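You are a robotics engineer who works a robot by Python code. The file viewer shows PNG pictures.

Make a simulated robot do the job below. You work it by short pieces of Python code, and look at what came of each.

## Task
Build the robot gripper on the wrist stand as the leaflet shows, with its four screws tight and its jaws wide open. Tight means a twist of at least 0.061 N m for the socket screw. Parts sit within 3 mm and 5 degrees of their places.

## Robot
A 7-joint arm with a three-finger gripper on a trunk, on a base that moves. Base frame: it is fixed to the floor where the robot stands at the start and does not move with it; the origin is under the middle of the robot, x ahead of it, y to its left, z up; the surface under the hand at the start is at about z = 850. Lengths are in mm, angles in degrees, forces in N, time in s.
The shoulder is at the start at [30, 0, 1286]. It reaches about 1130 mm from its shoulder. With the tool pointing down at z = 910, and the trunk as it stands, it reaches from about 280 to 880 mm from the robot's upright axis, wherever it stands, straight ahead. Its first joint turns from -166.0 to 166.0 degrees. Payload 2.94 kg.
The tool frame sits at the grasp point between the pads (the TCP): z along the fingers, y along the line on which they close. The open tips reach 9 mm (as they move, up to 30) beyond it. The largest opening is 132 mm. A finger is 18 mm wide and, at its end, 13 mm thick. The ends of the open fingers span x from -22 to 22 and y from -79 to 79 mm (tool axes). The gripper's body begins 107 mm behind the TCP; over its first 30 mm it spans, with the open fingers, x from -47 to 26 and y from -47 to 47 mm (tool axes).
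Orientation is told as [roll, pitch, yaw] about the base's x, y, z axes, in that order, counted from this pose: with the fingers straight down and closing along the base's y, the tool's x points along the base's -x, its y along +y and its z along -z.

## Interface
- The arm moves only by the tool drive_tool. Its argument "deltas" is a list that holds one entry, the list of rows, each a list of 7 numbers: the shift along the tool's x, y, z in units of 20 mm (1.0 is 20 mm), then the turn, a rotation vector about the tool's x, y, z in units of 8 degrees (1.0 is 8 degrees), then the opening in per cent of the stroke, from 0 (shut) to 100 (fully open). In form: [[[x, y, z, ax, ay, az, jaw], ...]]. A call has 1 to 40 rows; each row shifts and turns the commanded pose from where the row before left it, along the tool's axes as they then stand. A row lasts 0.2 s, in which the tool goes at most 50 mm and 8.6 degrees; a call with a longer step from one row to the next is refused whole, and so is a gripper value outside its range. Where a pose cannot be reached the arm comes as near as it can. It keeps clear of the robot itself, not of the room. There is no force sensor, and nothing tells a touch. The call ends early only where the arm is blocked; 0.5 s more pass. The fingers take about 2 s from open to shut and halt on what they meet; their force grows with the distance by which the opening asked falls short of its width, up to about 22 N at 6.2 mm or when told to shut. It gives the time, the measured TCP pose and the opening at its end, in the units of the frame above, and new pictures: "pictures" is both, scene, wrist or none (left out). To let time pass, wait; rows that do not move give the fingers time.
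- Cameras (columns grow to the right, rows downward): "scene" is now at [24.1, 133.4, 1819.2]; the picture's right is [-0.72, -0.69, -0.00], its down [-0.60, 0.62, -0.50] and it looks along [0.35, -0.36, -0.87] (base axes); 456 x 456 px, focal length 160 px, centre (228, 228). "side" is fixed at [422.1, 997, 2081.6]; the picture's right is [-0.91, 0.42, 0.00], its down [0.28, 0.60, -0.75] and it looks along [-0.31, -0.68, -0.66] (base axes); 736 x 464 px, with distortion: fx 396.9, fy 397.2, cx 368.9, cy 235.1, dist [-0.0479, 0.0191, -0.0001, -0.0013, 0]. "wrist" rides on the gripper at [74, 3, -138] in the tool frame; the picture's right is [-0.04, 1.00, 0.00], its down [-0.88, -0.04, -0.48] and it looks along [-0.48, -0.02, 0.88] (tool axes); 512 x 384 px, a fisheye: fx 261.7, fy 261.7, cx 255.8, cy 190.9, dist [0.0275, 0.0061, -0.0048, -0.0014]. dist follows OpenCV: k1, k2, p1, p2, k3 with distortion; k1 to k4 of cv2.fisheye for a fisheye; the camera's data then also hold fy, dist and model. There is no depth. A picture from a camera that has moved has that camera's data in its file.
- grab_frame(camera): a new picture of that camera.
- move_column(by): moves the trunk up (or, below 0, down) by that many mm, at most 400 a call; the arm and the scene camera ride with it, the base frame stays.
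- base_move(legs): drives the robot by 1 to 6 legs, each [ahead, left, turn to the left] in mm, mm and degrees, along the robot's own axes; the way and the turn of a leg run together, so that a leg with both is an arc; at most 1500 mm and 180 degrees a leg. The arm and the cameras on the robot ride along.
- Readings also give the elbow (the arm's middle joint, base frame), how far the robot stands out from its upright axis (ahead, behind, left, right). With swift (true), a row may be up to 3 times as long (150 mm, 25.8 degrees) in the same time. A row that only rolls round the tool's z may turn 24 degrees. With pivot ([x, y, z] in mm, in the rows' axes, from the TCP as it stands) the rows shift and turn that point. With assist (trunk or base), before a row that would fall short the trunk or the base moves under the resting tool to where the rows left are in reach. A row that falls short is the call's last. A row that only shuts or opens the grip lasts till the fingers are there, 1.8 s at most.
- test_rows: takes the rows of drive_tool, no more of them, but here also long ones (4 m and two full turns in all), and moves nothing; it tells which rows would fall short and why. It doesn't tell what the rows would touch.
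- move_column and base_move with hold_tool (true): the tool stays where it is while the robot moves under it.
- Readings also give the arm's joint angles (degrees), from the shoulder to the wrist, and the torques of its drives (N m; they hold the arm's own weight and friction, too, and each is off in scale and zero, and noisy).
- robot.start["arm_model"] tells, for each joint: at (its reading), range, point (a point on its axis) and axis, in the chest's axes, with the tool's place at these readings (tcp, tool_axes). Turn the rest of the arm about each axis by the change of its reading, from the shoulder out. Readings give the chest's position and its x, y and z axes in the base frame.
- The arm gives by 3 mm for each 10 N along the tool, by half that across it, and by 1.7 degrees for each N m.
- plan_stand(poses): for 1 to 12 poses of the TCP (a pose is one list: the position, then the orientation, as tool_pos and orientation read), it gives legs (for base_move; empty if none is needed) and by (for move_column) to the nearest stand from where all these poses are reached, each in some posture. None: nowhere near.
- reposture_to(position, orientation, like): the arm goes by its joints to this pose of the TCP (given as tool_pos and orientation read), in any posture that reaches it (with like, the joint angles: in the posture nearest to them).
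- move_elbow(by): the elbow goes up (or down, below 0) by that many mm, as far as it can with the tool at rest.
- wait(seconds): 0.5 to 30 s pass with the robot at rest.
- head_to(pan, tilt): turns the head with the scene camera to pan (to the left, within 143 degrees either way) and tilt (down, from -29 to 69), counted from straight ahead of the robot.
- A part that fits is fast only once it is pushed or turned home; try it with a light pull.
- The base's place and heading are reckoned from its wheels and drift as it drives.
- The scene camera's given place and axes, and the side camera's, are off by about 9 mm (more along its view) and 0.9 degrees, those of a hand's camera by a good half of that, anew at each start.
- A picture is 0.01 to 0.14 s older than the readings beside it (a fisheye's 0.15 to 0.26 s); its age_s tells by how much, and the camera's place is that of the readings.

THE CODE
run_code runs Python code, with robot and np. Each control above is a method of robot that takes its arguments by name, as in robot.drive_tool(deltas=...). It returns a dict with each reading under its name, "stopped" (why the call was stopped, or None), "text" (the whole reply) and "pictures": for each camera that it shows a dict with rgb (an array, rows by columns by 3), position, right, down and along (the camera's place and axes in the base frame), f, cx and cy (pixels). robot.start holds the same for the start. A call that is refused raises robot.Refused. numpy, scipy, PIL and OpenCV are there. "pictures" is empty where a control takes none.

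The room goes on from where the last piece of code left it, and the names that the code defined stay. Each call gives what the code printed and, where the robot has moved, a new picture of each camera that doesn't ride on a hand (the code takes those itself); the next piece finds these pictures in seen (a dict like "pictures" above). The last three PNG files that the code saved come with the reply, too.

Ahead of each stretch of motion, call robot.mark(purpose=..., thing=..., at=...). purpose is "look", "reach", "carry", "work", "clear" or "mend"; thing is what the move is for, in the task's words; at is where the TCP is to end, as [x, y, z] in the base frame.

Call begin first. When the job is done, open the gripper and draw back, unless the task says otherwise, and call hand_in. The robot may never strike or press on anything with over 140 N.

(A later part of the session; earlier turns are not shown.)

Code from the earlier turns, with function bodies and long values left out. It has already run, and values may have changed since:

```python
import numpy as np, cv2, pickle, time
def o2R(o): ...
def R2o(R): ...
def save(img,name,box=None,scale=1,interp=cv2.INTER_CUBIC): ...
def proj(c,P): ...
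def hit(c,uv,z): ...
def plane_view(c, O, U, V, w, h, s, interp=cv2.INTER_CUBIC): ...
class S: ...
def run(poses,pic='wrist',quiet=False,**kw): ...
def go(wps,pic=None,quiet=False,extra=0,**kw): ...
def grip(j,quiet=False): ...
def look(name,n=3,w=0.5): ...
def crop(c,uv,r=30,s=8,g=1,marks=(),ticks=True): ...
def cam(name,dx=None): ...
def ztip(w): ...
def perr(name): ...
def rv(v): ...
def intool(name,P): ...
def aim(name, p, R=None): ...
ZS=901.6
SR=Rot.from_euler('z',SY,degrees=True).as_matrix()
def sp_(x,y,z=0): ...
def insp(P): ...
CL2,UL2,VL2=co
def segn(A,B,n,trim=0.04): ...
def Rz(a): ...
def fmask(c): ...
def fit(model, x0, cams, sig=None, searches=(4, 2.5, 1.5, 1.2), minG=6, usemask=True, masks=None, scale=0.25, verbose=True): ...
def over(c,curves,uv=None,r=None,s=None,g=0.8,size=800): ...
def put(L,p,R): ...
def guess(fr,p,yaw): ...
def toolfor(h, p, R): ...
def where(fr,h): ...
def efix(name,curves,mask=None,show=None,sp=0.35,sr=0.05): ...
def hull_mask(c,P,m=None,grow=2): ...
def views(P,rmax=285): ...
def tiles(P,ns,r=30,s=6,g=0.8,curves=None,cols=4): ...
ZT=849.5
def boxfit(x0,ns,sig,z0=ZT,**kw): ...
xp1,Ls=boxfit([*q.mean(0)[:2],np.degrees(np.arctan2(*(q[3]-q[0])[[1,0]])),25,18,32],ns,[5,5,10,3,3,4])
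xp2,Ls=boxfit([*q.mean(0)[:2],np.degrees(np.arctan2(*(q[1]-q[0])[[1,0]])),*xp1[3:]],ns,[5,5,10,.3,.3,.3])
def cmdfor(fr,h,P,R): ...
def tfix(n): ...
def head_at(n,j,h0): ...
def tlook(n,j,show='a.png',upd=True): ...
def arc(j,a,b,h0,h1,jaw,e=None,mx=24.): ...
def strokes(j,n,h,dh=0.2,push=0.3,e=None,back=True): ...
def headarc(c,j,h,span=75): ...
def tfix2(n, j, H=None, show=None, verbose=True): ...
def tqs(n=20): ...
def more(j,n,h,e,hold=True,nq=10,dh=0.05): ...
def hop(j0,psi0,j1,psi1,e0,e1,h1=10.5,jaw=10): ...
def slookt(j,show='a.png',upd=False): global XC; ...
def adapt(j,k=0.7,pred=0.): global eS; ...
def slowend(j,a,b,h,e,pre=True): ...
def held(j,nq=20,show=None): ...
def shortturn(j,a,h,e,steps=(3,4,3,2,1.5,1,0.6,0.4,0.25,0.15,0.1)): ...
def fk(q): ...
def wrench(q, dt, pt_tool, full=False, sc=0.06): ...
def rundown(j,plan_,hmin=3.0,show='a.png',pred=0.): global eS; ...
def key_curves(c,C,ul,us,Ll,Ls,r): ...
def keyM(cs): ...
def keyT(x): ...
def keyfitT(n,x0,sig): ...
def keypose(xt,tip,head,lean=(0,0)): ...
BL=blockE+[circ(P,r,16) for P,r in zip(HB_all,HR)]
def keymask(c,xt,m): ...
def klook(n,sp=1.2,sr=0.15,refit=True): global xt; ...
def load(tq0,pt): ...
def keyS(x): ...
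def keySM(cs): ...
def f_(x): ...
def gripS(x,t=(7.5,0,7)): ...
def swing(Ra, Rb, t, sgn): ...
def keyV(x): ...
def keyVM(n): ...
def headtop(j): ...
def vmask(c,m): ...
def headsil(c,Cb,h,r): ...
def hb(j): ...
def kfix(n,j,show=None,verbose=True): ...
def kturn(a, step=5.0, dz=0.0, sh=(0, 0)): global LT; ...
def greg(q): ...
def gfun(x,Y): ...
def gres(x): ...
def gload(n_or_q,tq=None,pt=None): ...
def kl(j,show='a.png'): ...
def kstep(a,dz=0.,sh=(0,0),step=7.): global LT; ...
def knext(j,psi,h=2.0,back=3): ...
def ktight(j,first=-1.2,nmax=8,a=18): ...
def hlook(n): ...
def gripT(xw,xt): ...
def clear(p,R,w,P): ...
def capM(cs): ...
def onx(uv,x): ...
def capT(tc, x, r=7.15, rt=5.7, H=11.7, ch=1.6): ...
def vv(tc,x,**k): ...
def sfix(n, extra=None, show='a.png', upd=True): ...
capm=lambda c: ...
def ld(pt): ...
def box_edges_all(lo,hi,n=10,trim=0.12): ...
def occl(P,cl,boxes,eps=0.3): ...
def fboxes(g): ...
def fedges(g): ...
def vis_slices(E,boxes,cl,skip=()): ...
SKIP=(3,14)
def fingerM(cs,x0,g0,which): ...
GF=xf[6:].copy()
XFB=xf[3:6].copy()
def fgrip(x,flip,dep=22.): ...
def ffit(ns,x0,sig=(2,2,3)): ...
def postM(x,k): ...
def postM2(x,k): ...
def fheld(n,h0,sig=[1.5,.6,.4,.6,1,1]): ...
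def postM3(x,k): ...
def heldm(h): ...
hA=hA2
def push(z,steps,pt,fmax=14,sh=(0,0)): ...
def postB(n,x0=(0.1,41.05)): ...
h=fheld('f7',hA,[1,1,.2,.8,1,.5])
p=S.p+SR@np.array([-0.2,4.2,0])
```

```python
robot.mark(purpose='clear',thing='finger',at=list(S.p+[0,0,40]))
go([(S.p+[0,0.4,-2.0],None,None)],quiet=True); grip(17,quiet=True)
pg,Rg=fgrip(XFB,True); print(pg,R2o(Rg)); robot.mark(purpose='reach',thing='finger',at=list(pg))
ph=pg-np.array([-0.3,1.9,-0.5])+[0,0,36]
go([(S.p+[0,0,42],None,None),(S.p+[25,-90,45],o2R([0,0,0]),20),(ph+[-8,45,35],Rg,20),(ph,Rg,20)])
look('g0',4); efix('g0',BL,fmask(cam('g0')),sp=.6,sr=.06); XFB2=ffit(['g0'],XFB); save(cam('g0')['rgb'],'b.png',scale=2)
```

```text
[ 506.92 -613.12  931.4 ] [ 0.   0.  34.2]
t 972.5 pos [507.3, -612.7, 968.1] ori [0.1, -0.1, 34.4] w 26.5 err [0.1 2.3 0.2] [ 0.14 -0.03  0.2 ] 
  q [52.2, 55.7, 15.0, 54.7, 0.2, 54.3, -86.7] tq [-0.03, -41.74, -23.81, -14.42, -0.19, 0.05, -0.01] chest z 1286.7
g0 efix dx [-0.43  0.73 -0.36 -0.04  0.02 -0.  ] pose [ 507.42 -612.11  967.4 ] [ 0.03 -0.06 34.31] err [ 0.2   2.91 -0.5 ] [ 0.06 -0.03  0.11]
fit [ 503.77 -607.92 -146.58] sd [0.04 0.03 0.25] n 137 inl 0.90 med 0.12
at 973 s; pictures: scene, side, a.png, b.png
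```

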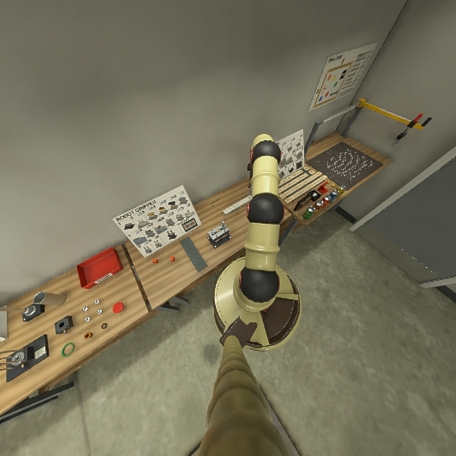

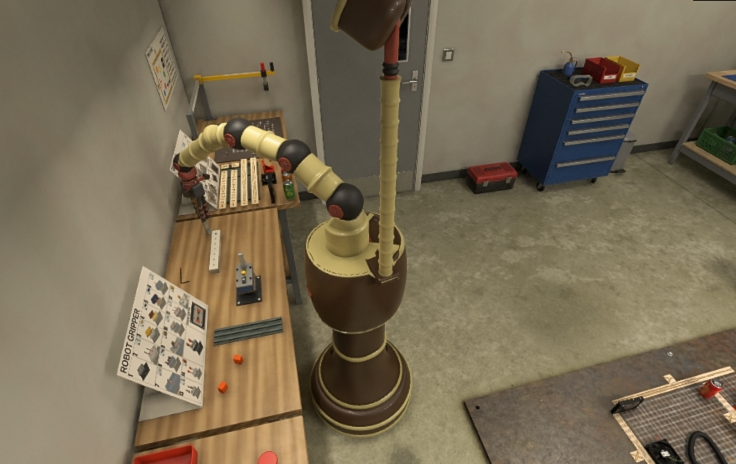

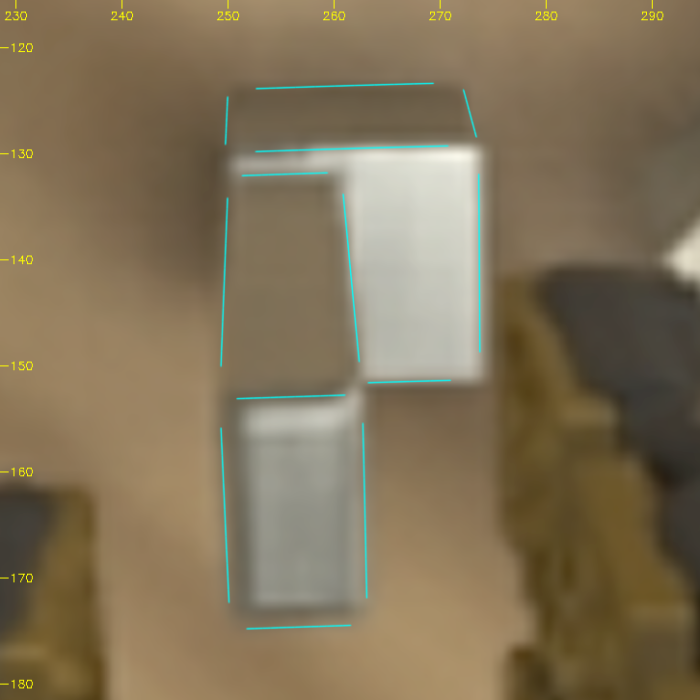

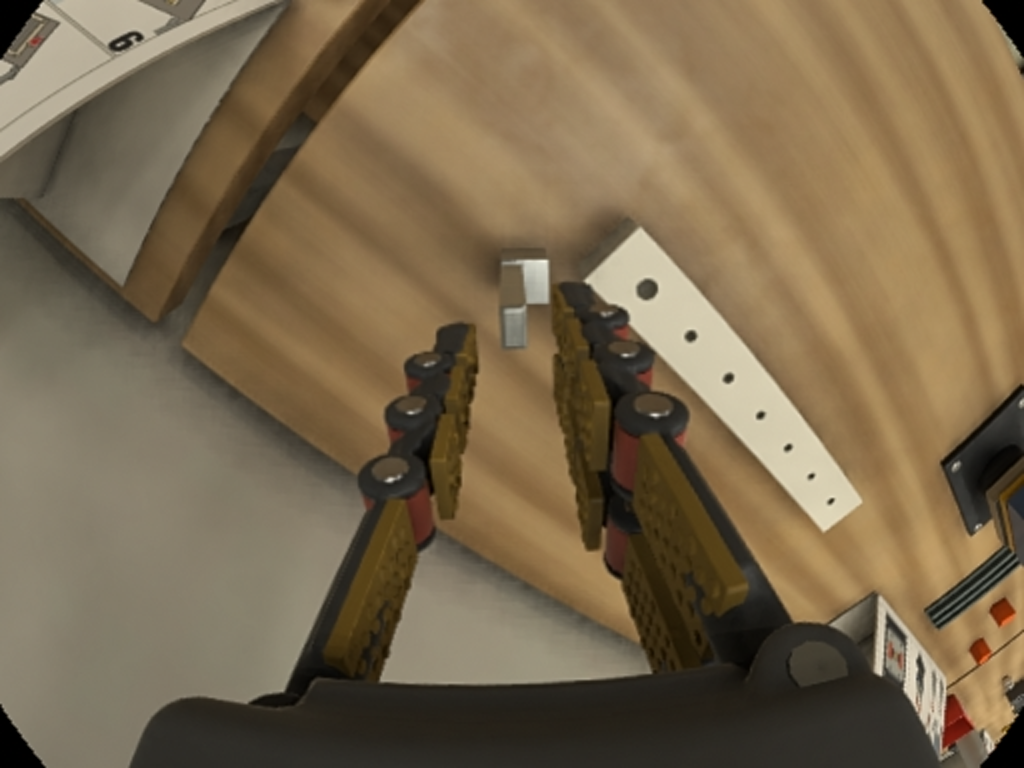

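```python
pg,Rg=fgrip(XFB2,True); pc,Rc=aim('g0',pg,Rg)
go([(pc+[0,0,24],Rc,14),(pc,Rc,14)],v=11,acc=5)
look('g1',4); efix('g1',BL,fmask(cam('g1')),sp=.6,sr=.06); XFB3=ffit(['g1'],XFB2); d=intool('g1',fgrip(XFB3,True)[0]); print(d)
if np.linalg.norm(d)<3:
    if np.abs(d[:2]).max()>0.5: run([(S.p+S.R@(d*[0.8,0.8,0.5]),S.R,10)],pic=None,quiet=True)
    grip(0); print(ld([0,0,20]))
    look('g2',4); efix('g2',BL,fmask(cam('g2')),sp=.6,sr=.06)
    h0=guess('g2',[XFB3[0],XFB3[1],ZT+.3],XFB3[2]); print(h0); hB=fheld('g2',h0,[1.5,.6,.2,.5,.5,.6])
```

```text
t 974.4 pos [506.6, -615.4, 932.5] ori [0.2, -0.1, 33.5] w 18.4 err [-0.2  0.3  0.6] [ 0.28 -0.01  0.19] 
  q [52.3, 58.8, 15.5, 53.0, 0.1, 52.5, -85.8] tq [-0.18, -42.28, -24.05, -12.31, 0.01, -0.02, -0.04] chest z 1286.7
g1 efix dx [-0.8   0.71 -1.12 -0.09  0.02 -0.  ] pose [ 506.88 -614.    931.78] [ 0.14 -0.02 33.45] err [ 0.08  1.73 -0.11] [0.19 0.02 0.14]
fit [ 503.66 -607.91 -145.69] sd [0.06 0.04 0.31] n 105 inl 0.84 med 0.21
[-0.76  0.99  0.39]
t 977.0 pos [506.8, -612.9, 931.3] ori [-0.1, 0.0, 33.5] w 10.0 err [-0.1  1.8 -0.4] [-0.02 -0.09  0.19] 
  q [52.2, 58.4, 15.8, 53.5, 0.1, 51.9, -85.8] tq [-0.02, -42.65, -24.38, -12.68, -0.07, -0.07, 0.04] chest z 1286.6
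[-0.04  0.15 -0.1   0.03]
g2 efix dx [-0.31 -0.16 -0.27 -0.03  0.01  0.  ] pose [ 506.99 -612.71  931.09] [-0.08  0.   33.43] err [ 0.12  2.03 -0.61] [-0.01 -0.08  0.12]
[  0.14   5.96  81.28  -0.08  -0.   179.12]
fit [  0.41   5.74  81.29  -0.15   0.85 179.04] sd [0.1  0.12 0.2  0.24 0.08 0.46] n 56 inl 0.88 med 0.10
at 978 s; pictures: scene, side, a.png
```

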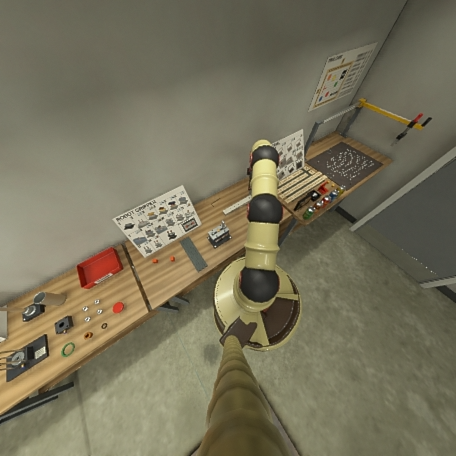

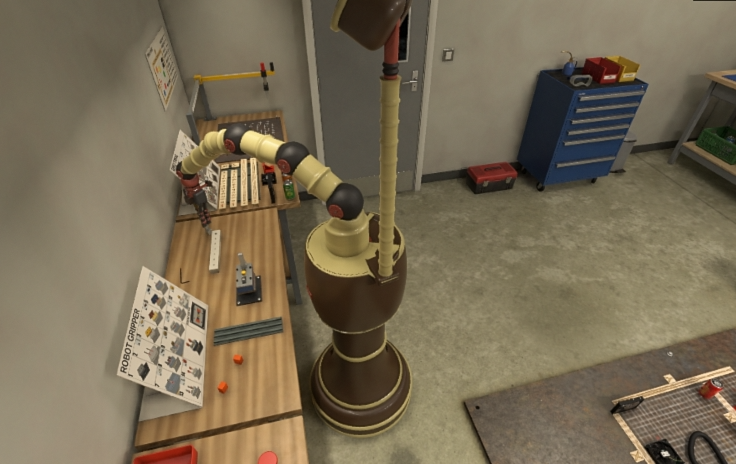

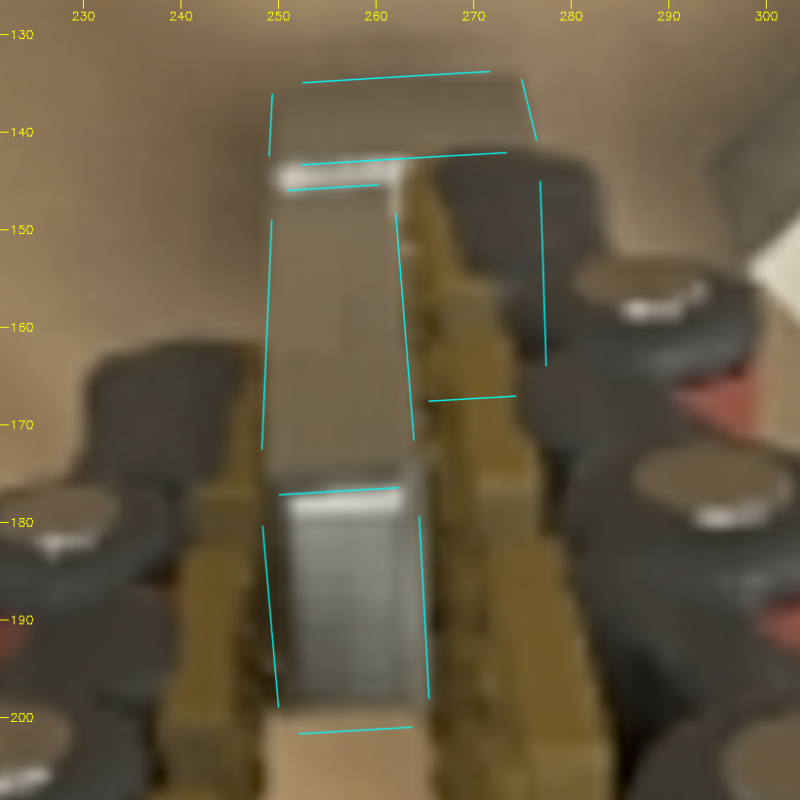

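```python
hB=np.array([0.25,5.85,81.3,-0.1,0.1,179.6]); PB=np.array([0.25,41.3])
robot.mark(purpose='carry',thing='finger',at=list(sp_(0,35,128)))
pt,Rt=toolfor(hB,sp_(*PB,69.0),SR@Rz(179.4)); p=pt-np.array([0.1,2.1,0.2]); print(R2o(Rt))
STAT=[np.array([sp_(-1+a,-41.3+b,z) for a in(-11,11) for b in(-11,11) for z in(47,69.5)]),np.array([sp_(-1+a,-35.4+b,z) for a in(-9,9) for b in(-5,5) for z in(69,124.5)])]
go([(S.p+[0,0,55],None,None),(S.p+[0,130,135],o2R([0,0,15]),None),(p+SR@np.array([62,-55,30]),Rt,None),(p+SR@np.array([22,0,26]),Rt,None),(p+[0,0,14],Rt,None),(p,Rt,None)])
look('g3',4); hB2=fheld('g3',hB,[1,.5,.15,.3,.2,.4]); save(cv2.imread('a.png')[...,::-1],'b.png'); c=sfix('g3',heldm(hB2)); print(where('g3',hB2))
```

```text
[ -0.1   -0.1  -12.43]
t 982.1 pos [418.1, -131.9, 1051.1] ori [0.2, -0.2, -12.5] w 10.0 err [-0.1  3.3 -0.6] [ 0.27 -0.16 -0.07] 
  q [19.1, 1.3, 35.5, 114.8, 0.5, 28.0, -7.0] tq [0.31, -19.56, -16.88, -9.02, -0.04, -0.12, 0.06] chest z 1285.9
fit [  0.06   5.9   81.42  -0.39   0.04 179.54] sd [0.08 0.09 0.15 0.16 0.07 0.34] n 76 inl 0.99 med 0.17
g3 dx [ 1.51 -0.05 -0.13  0.01  0.02 -0.02] err [ 0.25  3.56 -0.5 ] [ 0.23 -0.13 -0.08]
(array([ 0.42, 43.16, 68.2 ]), array([ -0.54,   0.14, 179.37]))
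at 983 s; pictures: scene, side, b.png, a.png
```

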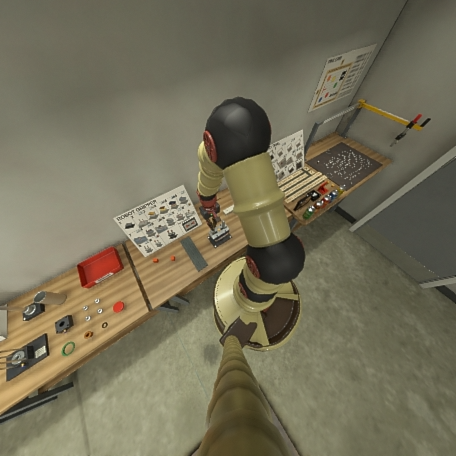

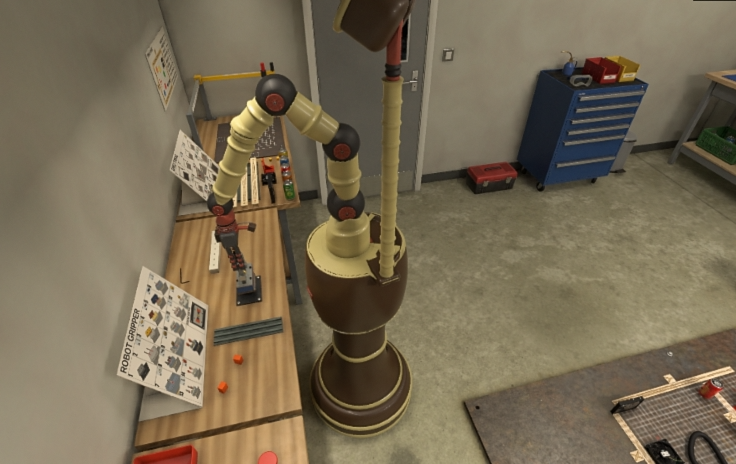

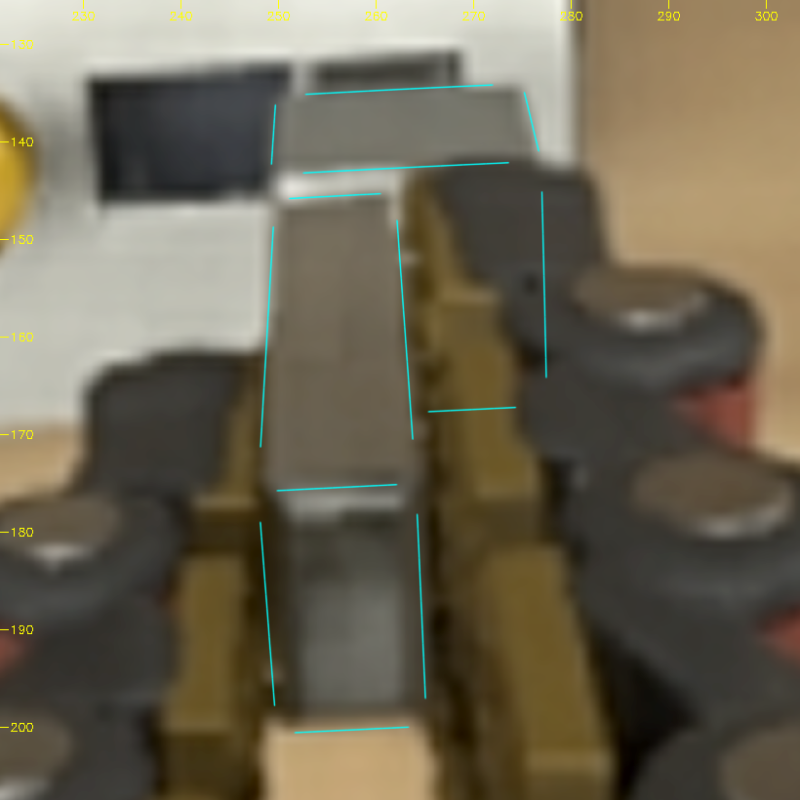

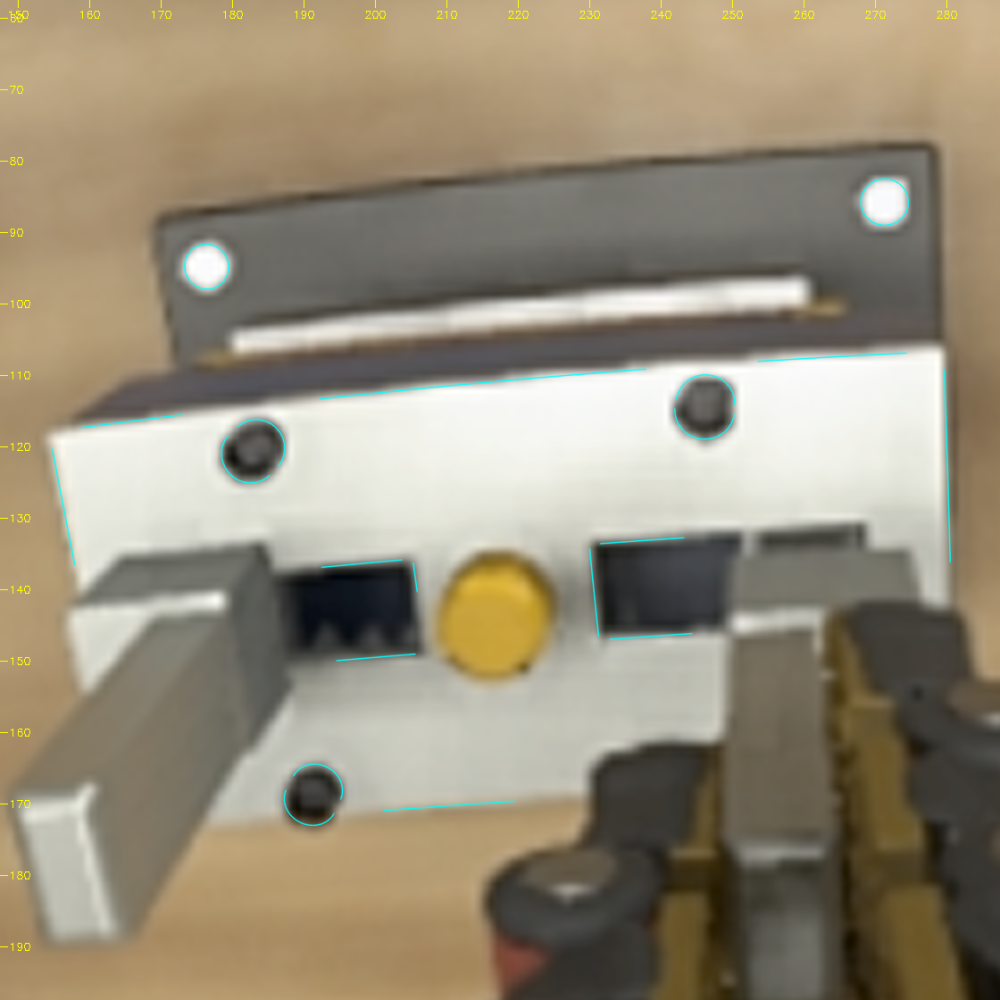

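```python
hB=hB2; c=cam('g3'); print([insp(hit(c,(u,133),ZS+47)) for u in(253.3,266.5)])
pc,Rc=cmdfor('g3',hB,sp_(0.25,41.4,66.3),SR@Rz(179.4))
go([(pc,Rc,None),(pc+[0,0,-5.5],Rc,None)],v=1.6,acc=1.6,blend=0.6); print(ld(hB[:3]))
c=sfix('g4',heldm(hB)); print(where('g4',hB),gload('g4',pt=hB[:3]))
```

```text
[array([-6.23, 35.13, 47.  ]), array([-5.39, 47.61, 47.  ])]
t 984.0 pos [417.8, -135.1, 1043.5] ori [-0.6, -0.3, -12.4] w 10.0 err [-0.2  1.1 -0.9] [-0.04 -0.33  0.01] 
  q [19.1, 1.8, 36.1, 114.7, -0.8, 26.9, -5.9] tq [-0.41, -20.55, -17.33, -8.21, -0.26, -0.03, 0.03] chest z 1285.9
[ 0.45  0.8  -1.47 -0.03]
g4 dx [ 0.14  0.47  0.02  0.11  0.05 -0.07] err [-0.46  1.73 -1.11] [ 0.13 -0.24 -0.08]
(array([ 0.1 , 39.36, 60.19]), array([  0.07,   0.13, 179.41])) [ 0.21  0.66 -0.17 -0.01]
at 985 s; pictures: scene, side, a.png
```

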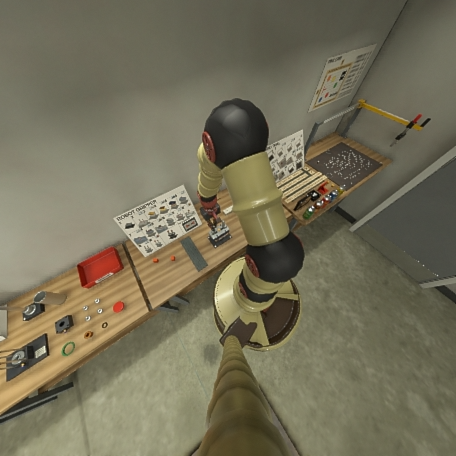

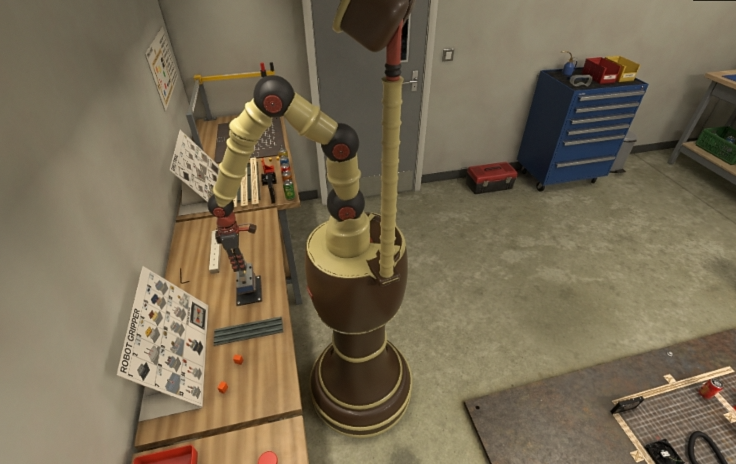

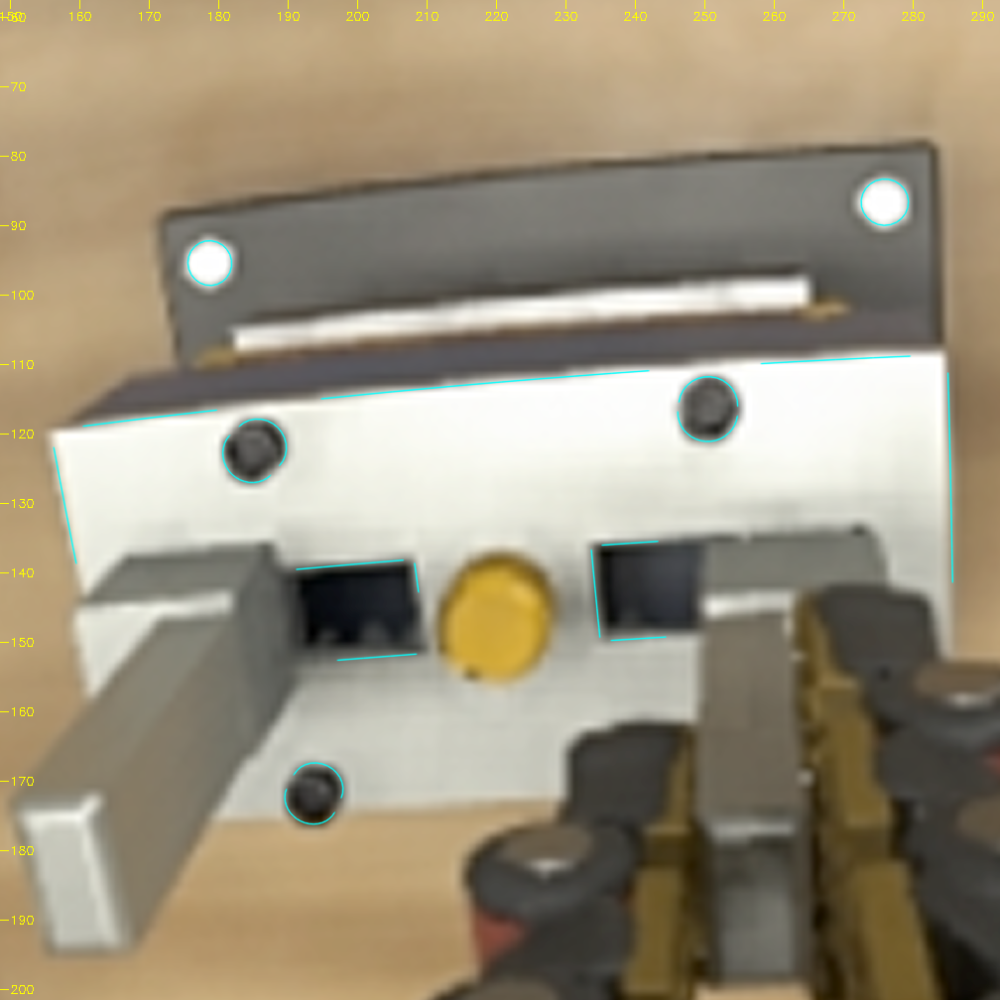

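```python
robot.mark(purpose='work',thing='finger',at=list(S.p-[0,0,14]))
z=push(61.0,(6,6,3,2,2.3),hB[:3],sh=(0.0,1.5),fmax=11)
c=sfix('g5',heldm(hB)); print(where('g5',hB),gload('g5',pt=hB[:3]))
```

```text
55.0 [ 0.07 -0.09 -1.66  0.08] [0.68 1.02 0.75] 10.0
49.0 [ 0.18  0.12 -1.57  0.04] [-0.42  1.42  0.25] 10.0
46.0 [-0.87 -0.58  4.7   0.  ] [-0.72  0.92  1.25] 10.0
44.0 [-1.88 -0.24  9.67  0.  ] [-0.72  0.82  3.25] 10.0
41.7 [-3.5   0.57 19.05 -0.04] [-0.42  0.72  5.45] 10.0
g5 dx [ 0.47 -0.34  0.18  0.   -0.01 -0.05] err [0.5  1.43 5.9 ] [ 0.08 -0.15 -0.04]
(array([ 0.99, 40.66, 47.89]), array([  0.14,   0.05, 179.44])) [-3.39  0.48 17.25  0.04]
at 989 s; pictures: scene, side, a.png
```

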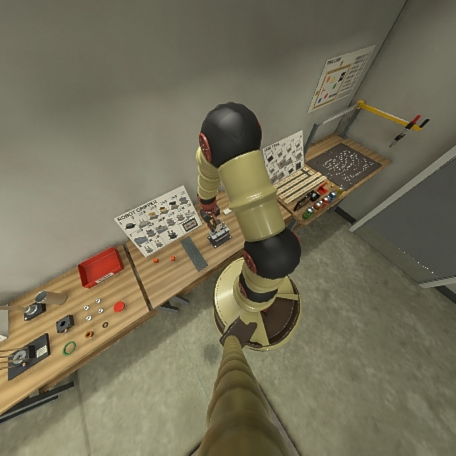

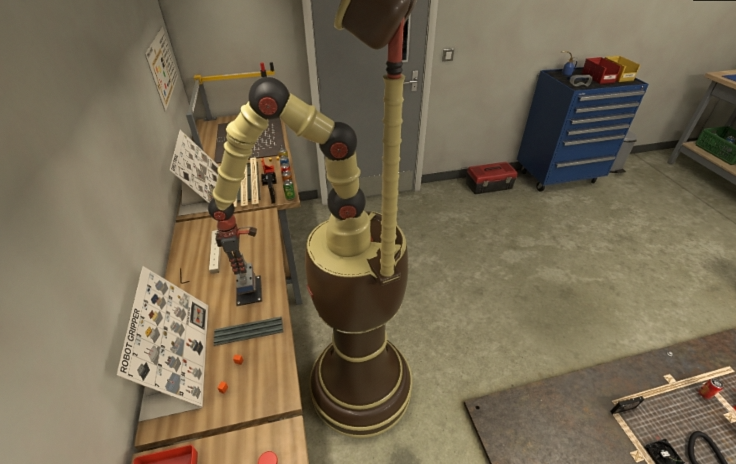

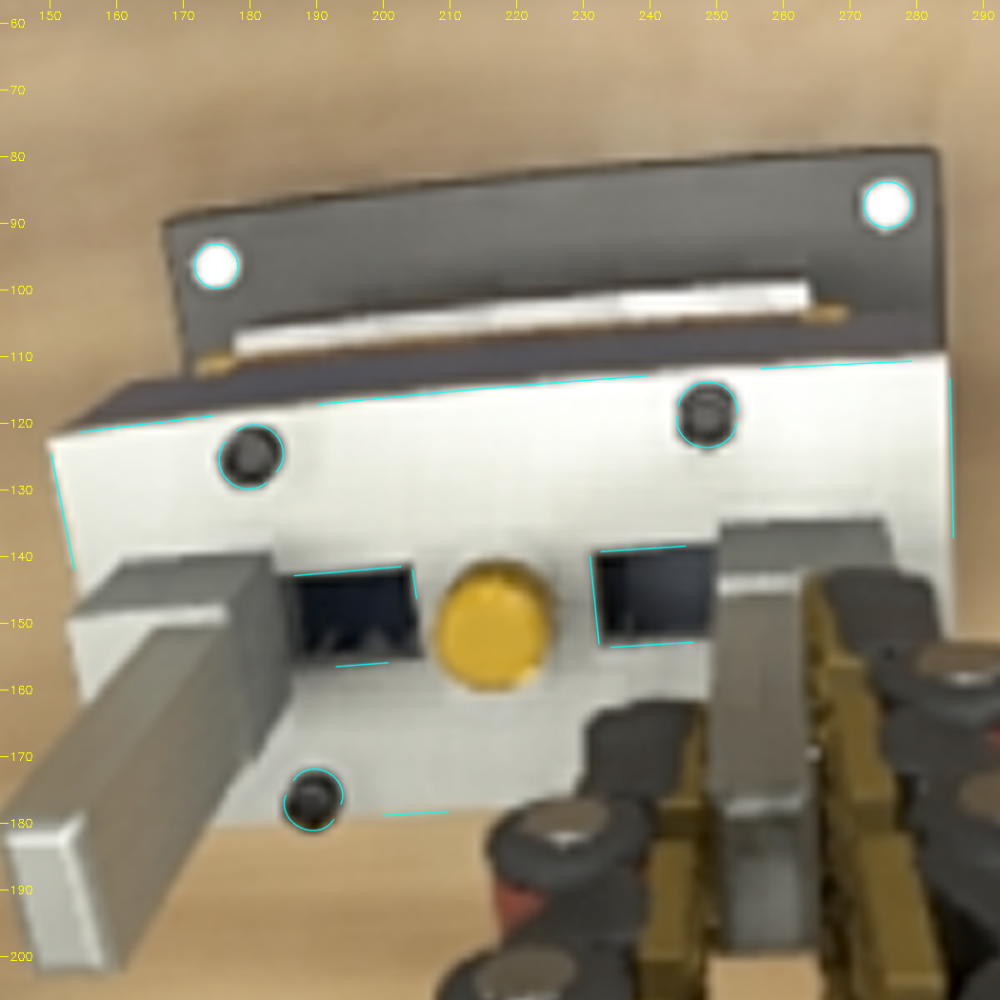

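```python
robot.mark(purpose='work',thing='jaws',at=list(S.p+SR@np.array([0,4.5,7])))
p=S.p+[0,0,6.3]
go([(p,None,None),(p+SR@np.array([0.2,4.6,0]),None,None)],v=1.8,acc=1.8,blend=0.3); print(ld(hB[:3]))
c=sfix('g6',heldm(hB)); print(where('g6',hB),gload('g6',pt=hB[:3]))
def onstand(ns,x0,sig=(1.5,1.5,2,1,1,1),extra=None):
    # pose of a fitted finger: stand x,y,z of its foot, lean about x,y, yaw
    cs=[cam(n) for n in ns]; E=fedges(GF); x0=np.array(x0,float)
    PR=lambda x:(sp_(x[0],x[1],x[2]),SR@rv([x[3],x[4],0])@Rz(x[5]))
    p,R=PR(x0); sl=[vis_slices(E,fboxes(GF),(c['position']-p)@R,SKIP) for c in cs]
    M=lambda x,k:put([E[i][s] for i,s in sl[k]],*PR(x))
    ms=[fmask(c) for c in cs]
    if extra: 
        for k,c in enumerate(cs):
            for Pm in extra(c): ms[k]=hull_mask(c,Pm,ms[k])
    x=fit(M,x0,cs,sig=sig,masks=ms,searches=(3,2,1.5,1.2),minG=5); return x,M(x,len(cs)-1)
for n in('g3','g5','g6'): xa_,L=onstand([n],[-1,-41.2,47.3,0,0,-0.6],[1.5,1.5,.2,1,1,1])
```

```text
t 990.4 pos [418.9, -131.3, 1032.0] ori [-0.9, -0.3, -12.3] w 10.0 err [-0.5 -1.   0.6] [-0.33 -0.27  0.11] 
  q [18.1, 3.5, 37.2, 114.2, -1.8, 24.6, -4.2] tq [-2.94, -19.65, -17.75, -8.99, 1.1, -0.14, -0.07] chest z 1290.7
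[-2.52 -7.41 -1.15 -0.07]
g6 dx [-0.22  0.05 -0.24  0.03  0.04 -0.08] err [-0.48 -0.75 -0.14] [-0.19 -0.22  0.03]
(array([ 0.83, 42.58, 48.13]), array([  0.39,   0.18, 179.51])) [-2.2  -5.37  0.18  0.1 ]
fit [ -1.26 -41.1   47.26   0.9    0.64  -0.21] sd [0.08 0.1  0.19 0.08 0.07 0.26] n 150 inl 0.88 med 0.15
fit [ -1.06 -40.77  47.08   0.71   0.68  -1.32] sd [0.07 0.09 0.19 0.07 0.07 0.23] n 164 inl 0.88 med 0.20
fit [ -1.09 -40.62  47.12   0.89   0.66  -1.16] sd [0.08 0.1  0.19 0.08 0.07 0.24] n 159 inl 0.85 med 0.18
at 991 s; pictures: scene, side, a.png
```

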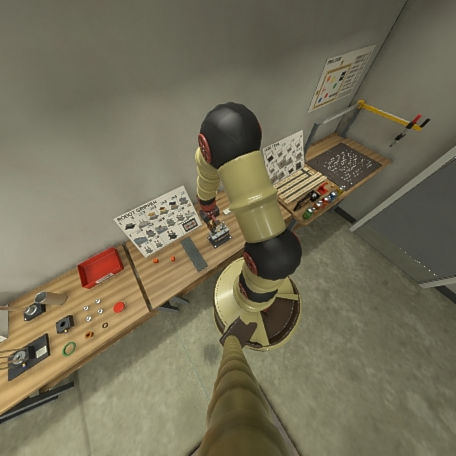

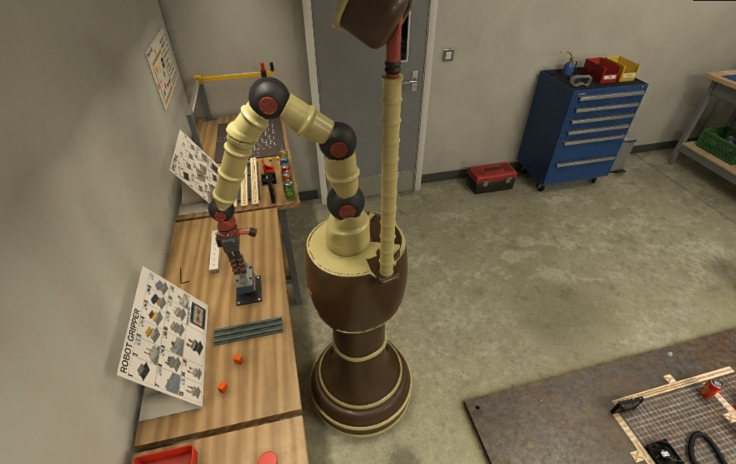

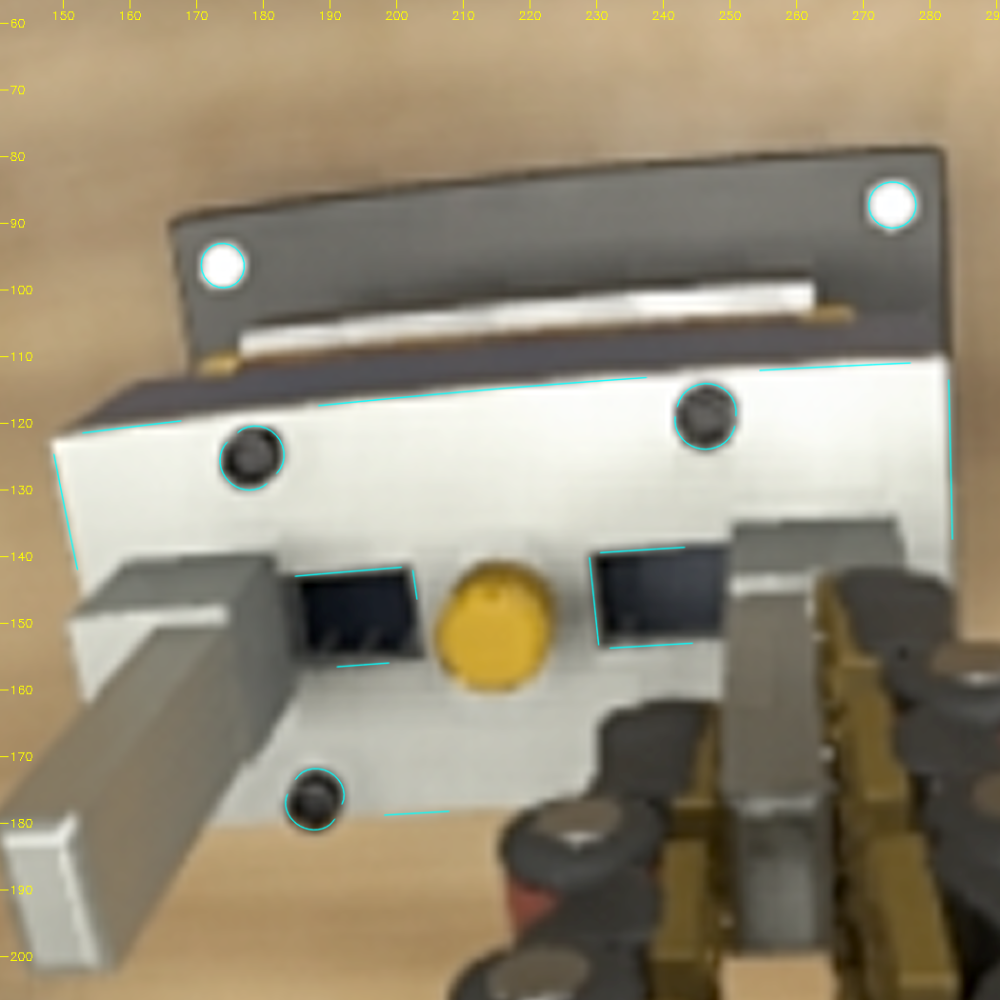

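```python
p=S.p+SR@np.array([0,-2.2,0])
go([(p,None,None),(p+[0,0,2.0],None,None)],v=1.8,acc=1.8,blend=0.2); print(ld(hB[:3]))
c=sfix('g7',heldm(hB),show=None); print(where('g7',hB),gload('g7',pt=hB[:3]))
print(xp1,xp2); print(views(np.array([xp1[0],xp1[1],865]))[:10],views(np.array([xp2[0],xp2[1],865]))[:10])
for nm,x in(('a.png',xp1),('b.png',xp2)):
    Pp=np.array([x[0],x[1],865]); ns=[n for d,n in views(Pp)[:8]]; save(tiles(Pp,ns,r=30,s=6),nm)
save(plane_view(cam('l1'),CL2+(4.5-2.5)*67.3*UL2+(77-87*2)*VL2,UL2,-VL2,134,88,10,cv2.INTER_LANCZOS4),'c.png')
```

```text
t 991.6 pos [418.8, -131.6, 1032.1] ori [-0.6, -0.3, -12.3] w 10.0 err [-0.2  0.8 -1.3] [-0.03 -0.33  0.11] 
  q [18.6, 3.4, 37.1, 114.3, -1.1, 24.6, -5.2] tq [0.05, -21.58, -18.5, -8.8, 0.22, 0.14, 0.05] chest z 1289.2
[ 0.24 -1.26 -5.04  0.07]
g7 dx [ 0.18 -0.32 -0.1   0.02  0.01 -0.  ] err [-0.24  0.8  -2.05] [ 0.16 -0.35  0.05]
(array([ 0.84, 42.47, 48.26]), array([  0.02,   0.24, 179.54])) [-0.28 -2.32 -5.88 -0.02]
[514.81 139.49 -36.81  24.47  17.17  29.99] [582.24 221.71  47.33  24.7   17.56  29.79]
[(199, 'cb'), (201, 'wc'), (202, 'wb'), (211, 'wa'), (217, 'ca'), (286, 'm2'), (391, 'p2c'), (393, 't10'), (396, 't12'), (396, 't13')] [(281, 'cb'), (282, 'wa'), (295, 'ca'), (321, 'bb'), (334, 'ba'), (344, 'm2'), (499, 'k3d'), (506, 'k2f'), (506, 'k3c'), (510, 'g6')]
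at 992 s; pictures: scene, side, a.png, b.png, c.png
```

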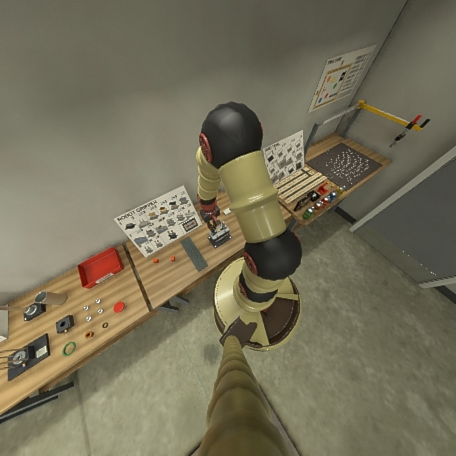

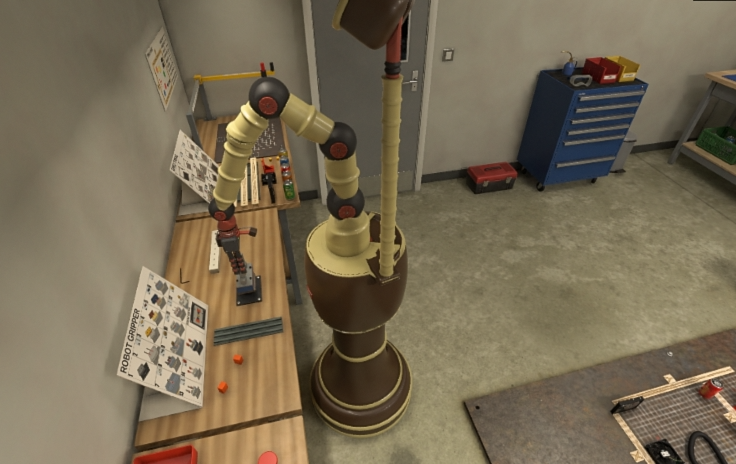

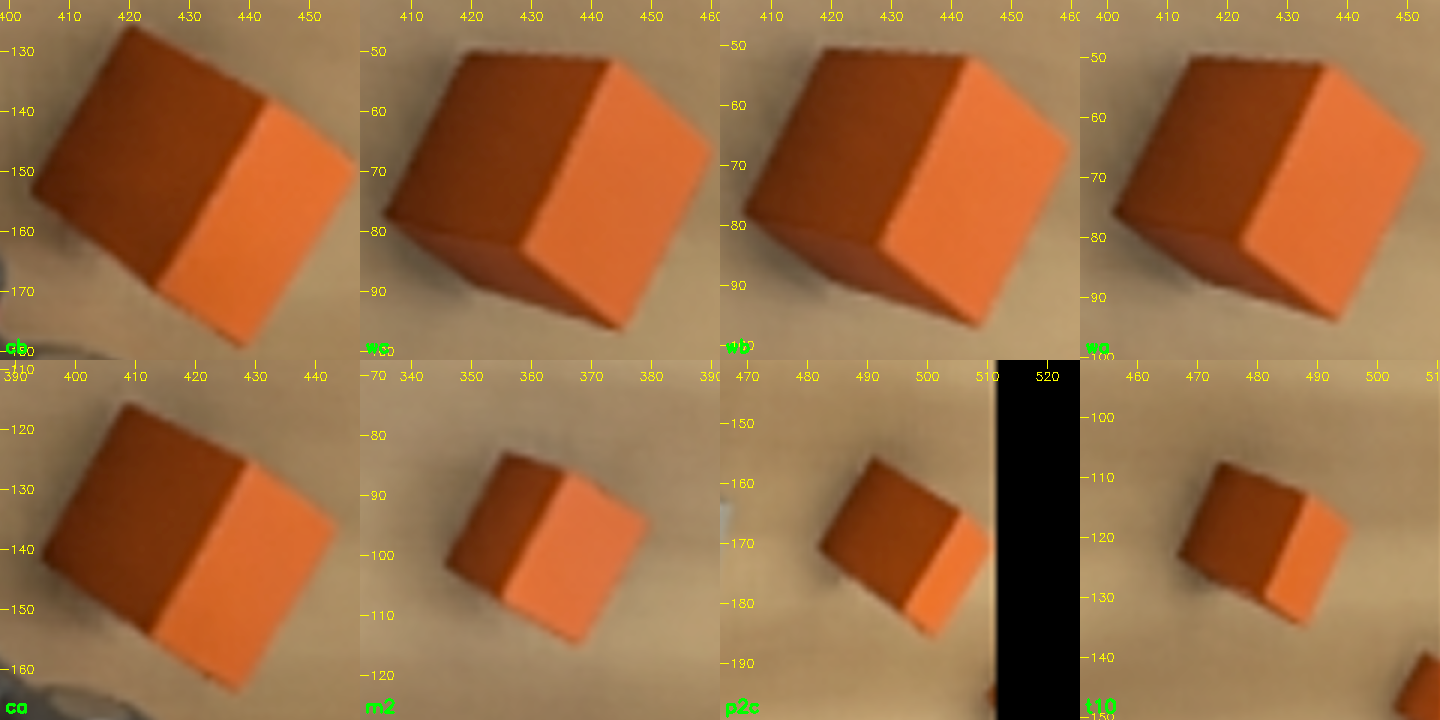

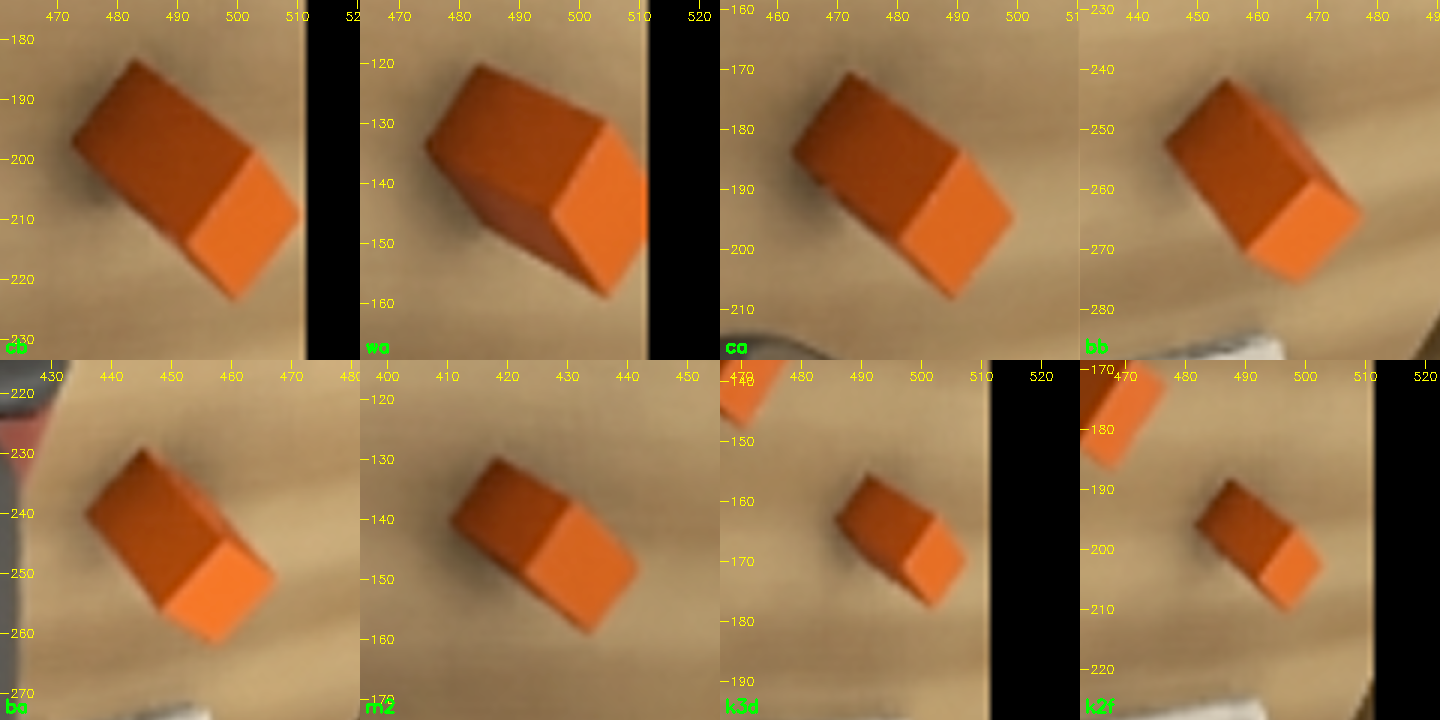

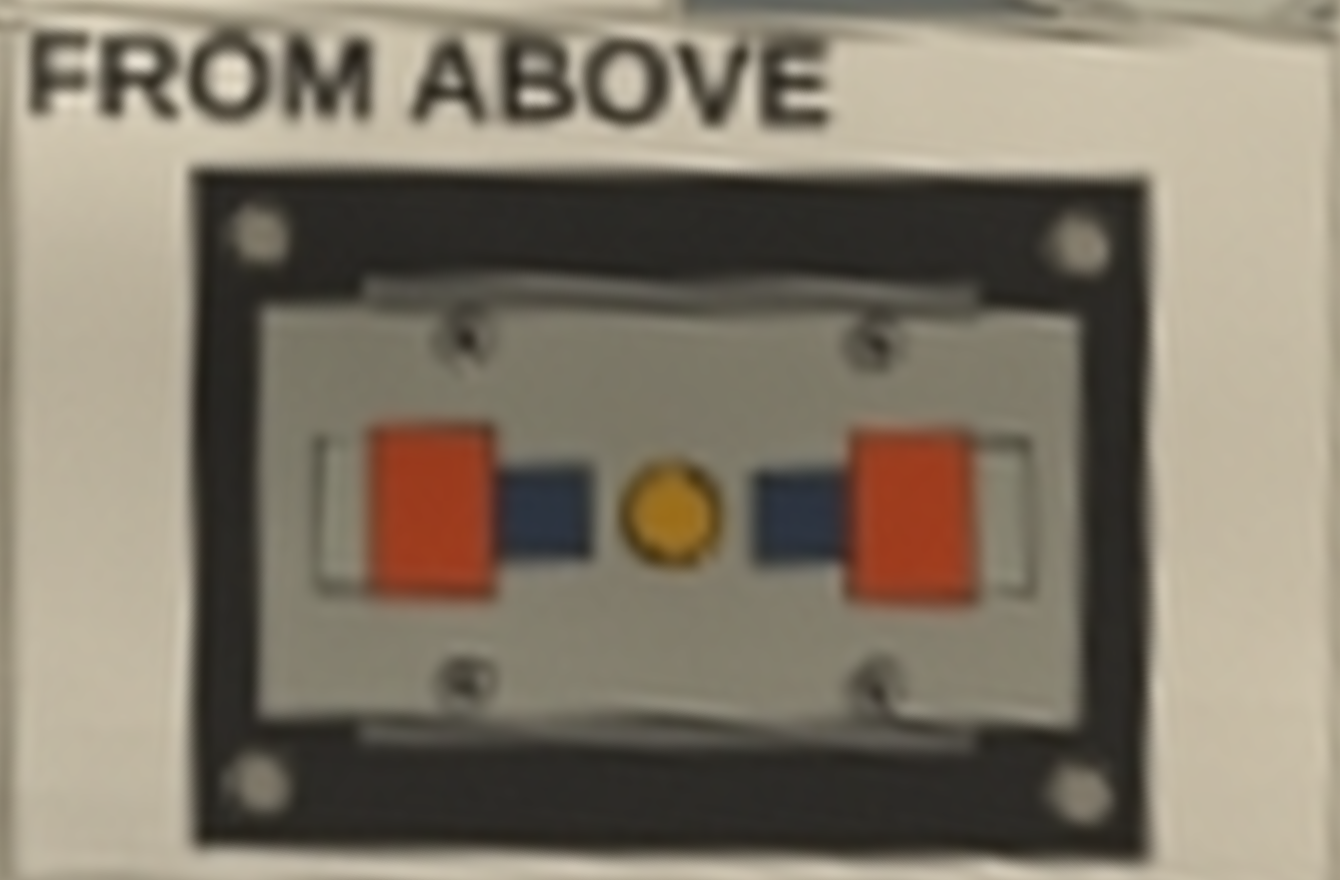

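```python
robot.mark(purpose='clear',thing='finger',at=list(S.p+[0,0,40]))
go([(S.p+[0,-0.3,-1.9],None,None)],quiet=True); grip(17,quiet=True)
PD=np.array([24.55,17.35,30.0])
def pgrip(x,dep=18.): return np.array([x[0],x[1],ZT+.3+PD[2]+ztip(17.3)+0.4-dep]),o2R([0,0,x[2]])
pg,Rg=pgrip(xp1); print(pg); robot.mark(purpose='reach',thing='orange pad',at=list(pg))
ph=pg-np.array([0,2,-0.3])+[0,0,32]
go([(S.p+[0,0,40],None,None),(S.p+[25,80,40],o2R([0,0,-18]),25),(ph+[-8,-35,45],Rg,25),(ph,Rg,25)])
look('h0',4)
def pfit(n,x0,sig=(3,3,4)):
    x,L=boxfit([*x0[:3],*PD],[n],sig=[*sig,.15,.15,.15],z0=ZT+.3,minG=5); save(over(cam(n),L[0],size=700),'a.png'); return x[:3]
x1=pfit('h0',xp1); save(cam('h0')['rgb'],'b.png',scale=2); print(perr('h0'))
```

```text
[514.81 139.49 889.62]
t 997.0 pos [513.2, 140.4, 923.7] ori [-0.1, 0.2, -36.5] w 33.2 err [-1.6  2.9  1.8] [0.04 0.22 0.31] 
  q [-16.1, 23.7, 38.8, 95.8, 0.0, 21.5, 52.7] tq [-0.03, -27.94, -18.63, -7.34, -0.06, 0.05, 0.0] chest z 1290.0
fit [514.33 140.54 -36.98  24.39  17.5   29.96] sd [0.12 0.11 0.61 0.13 0.11 0.15] n 88 inl 0.92 med 0.23
fit [514.32 140.55 -36.98  24.1   17.69  29.93] sd [0.05 0.05 0.23 0.09 0.06 0.14] n 88 inl 0.98 med 0.12
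(array([-1.16,  3.28,  0.94]), array([0.  , 0.18, 0.21]))
at 998 s; pictures: scene, side, a.png, b.png
```

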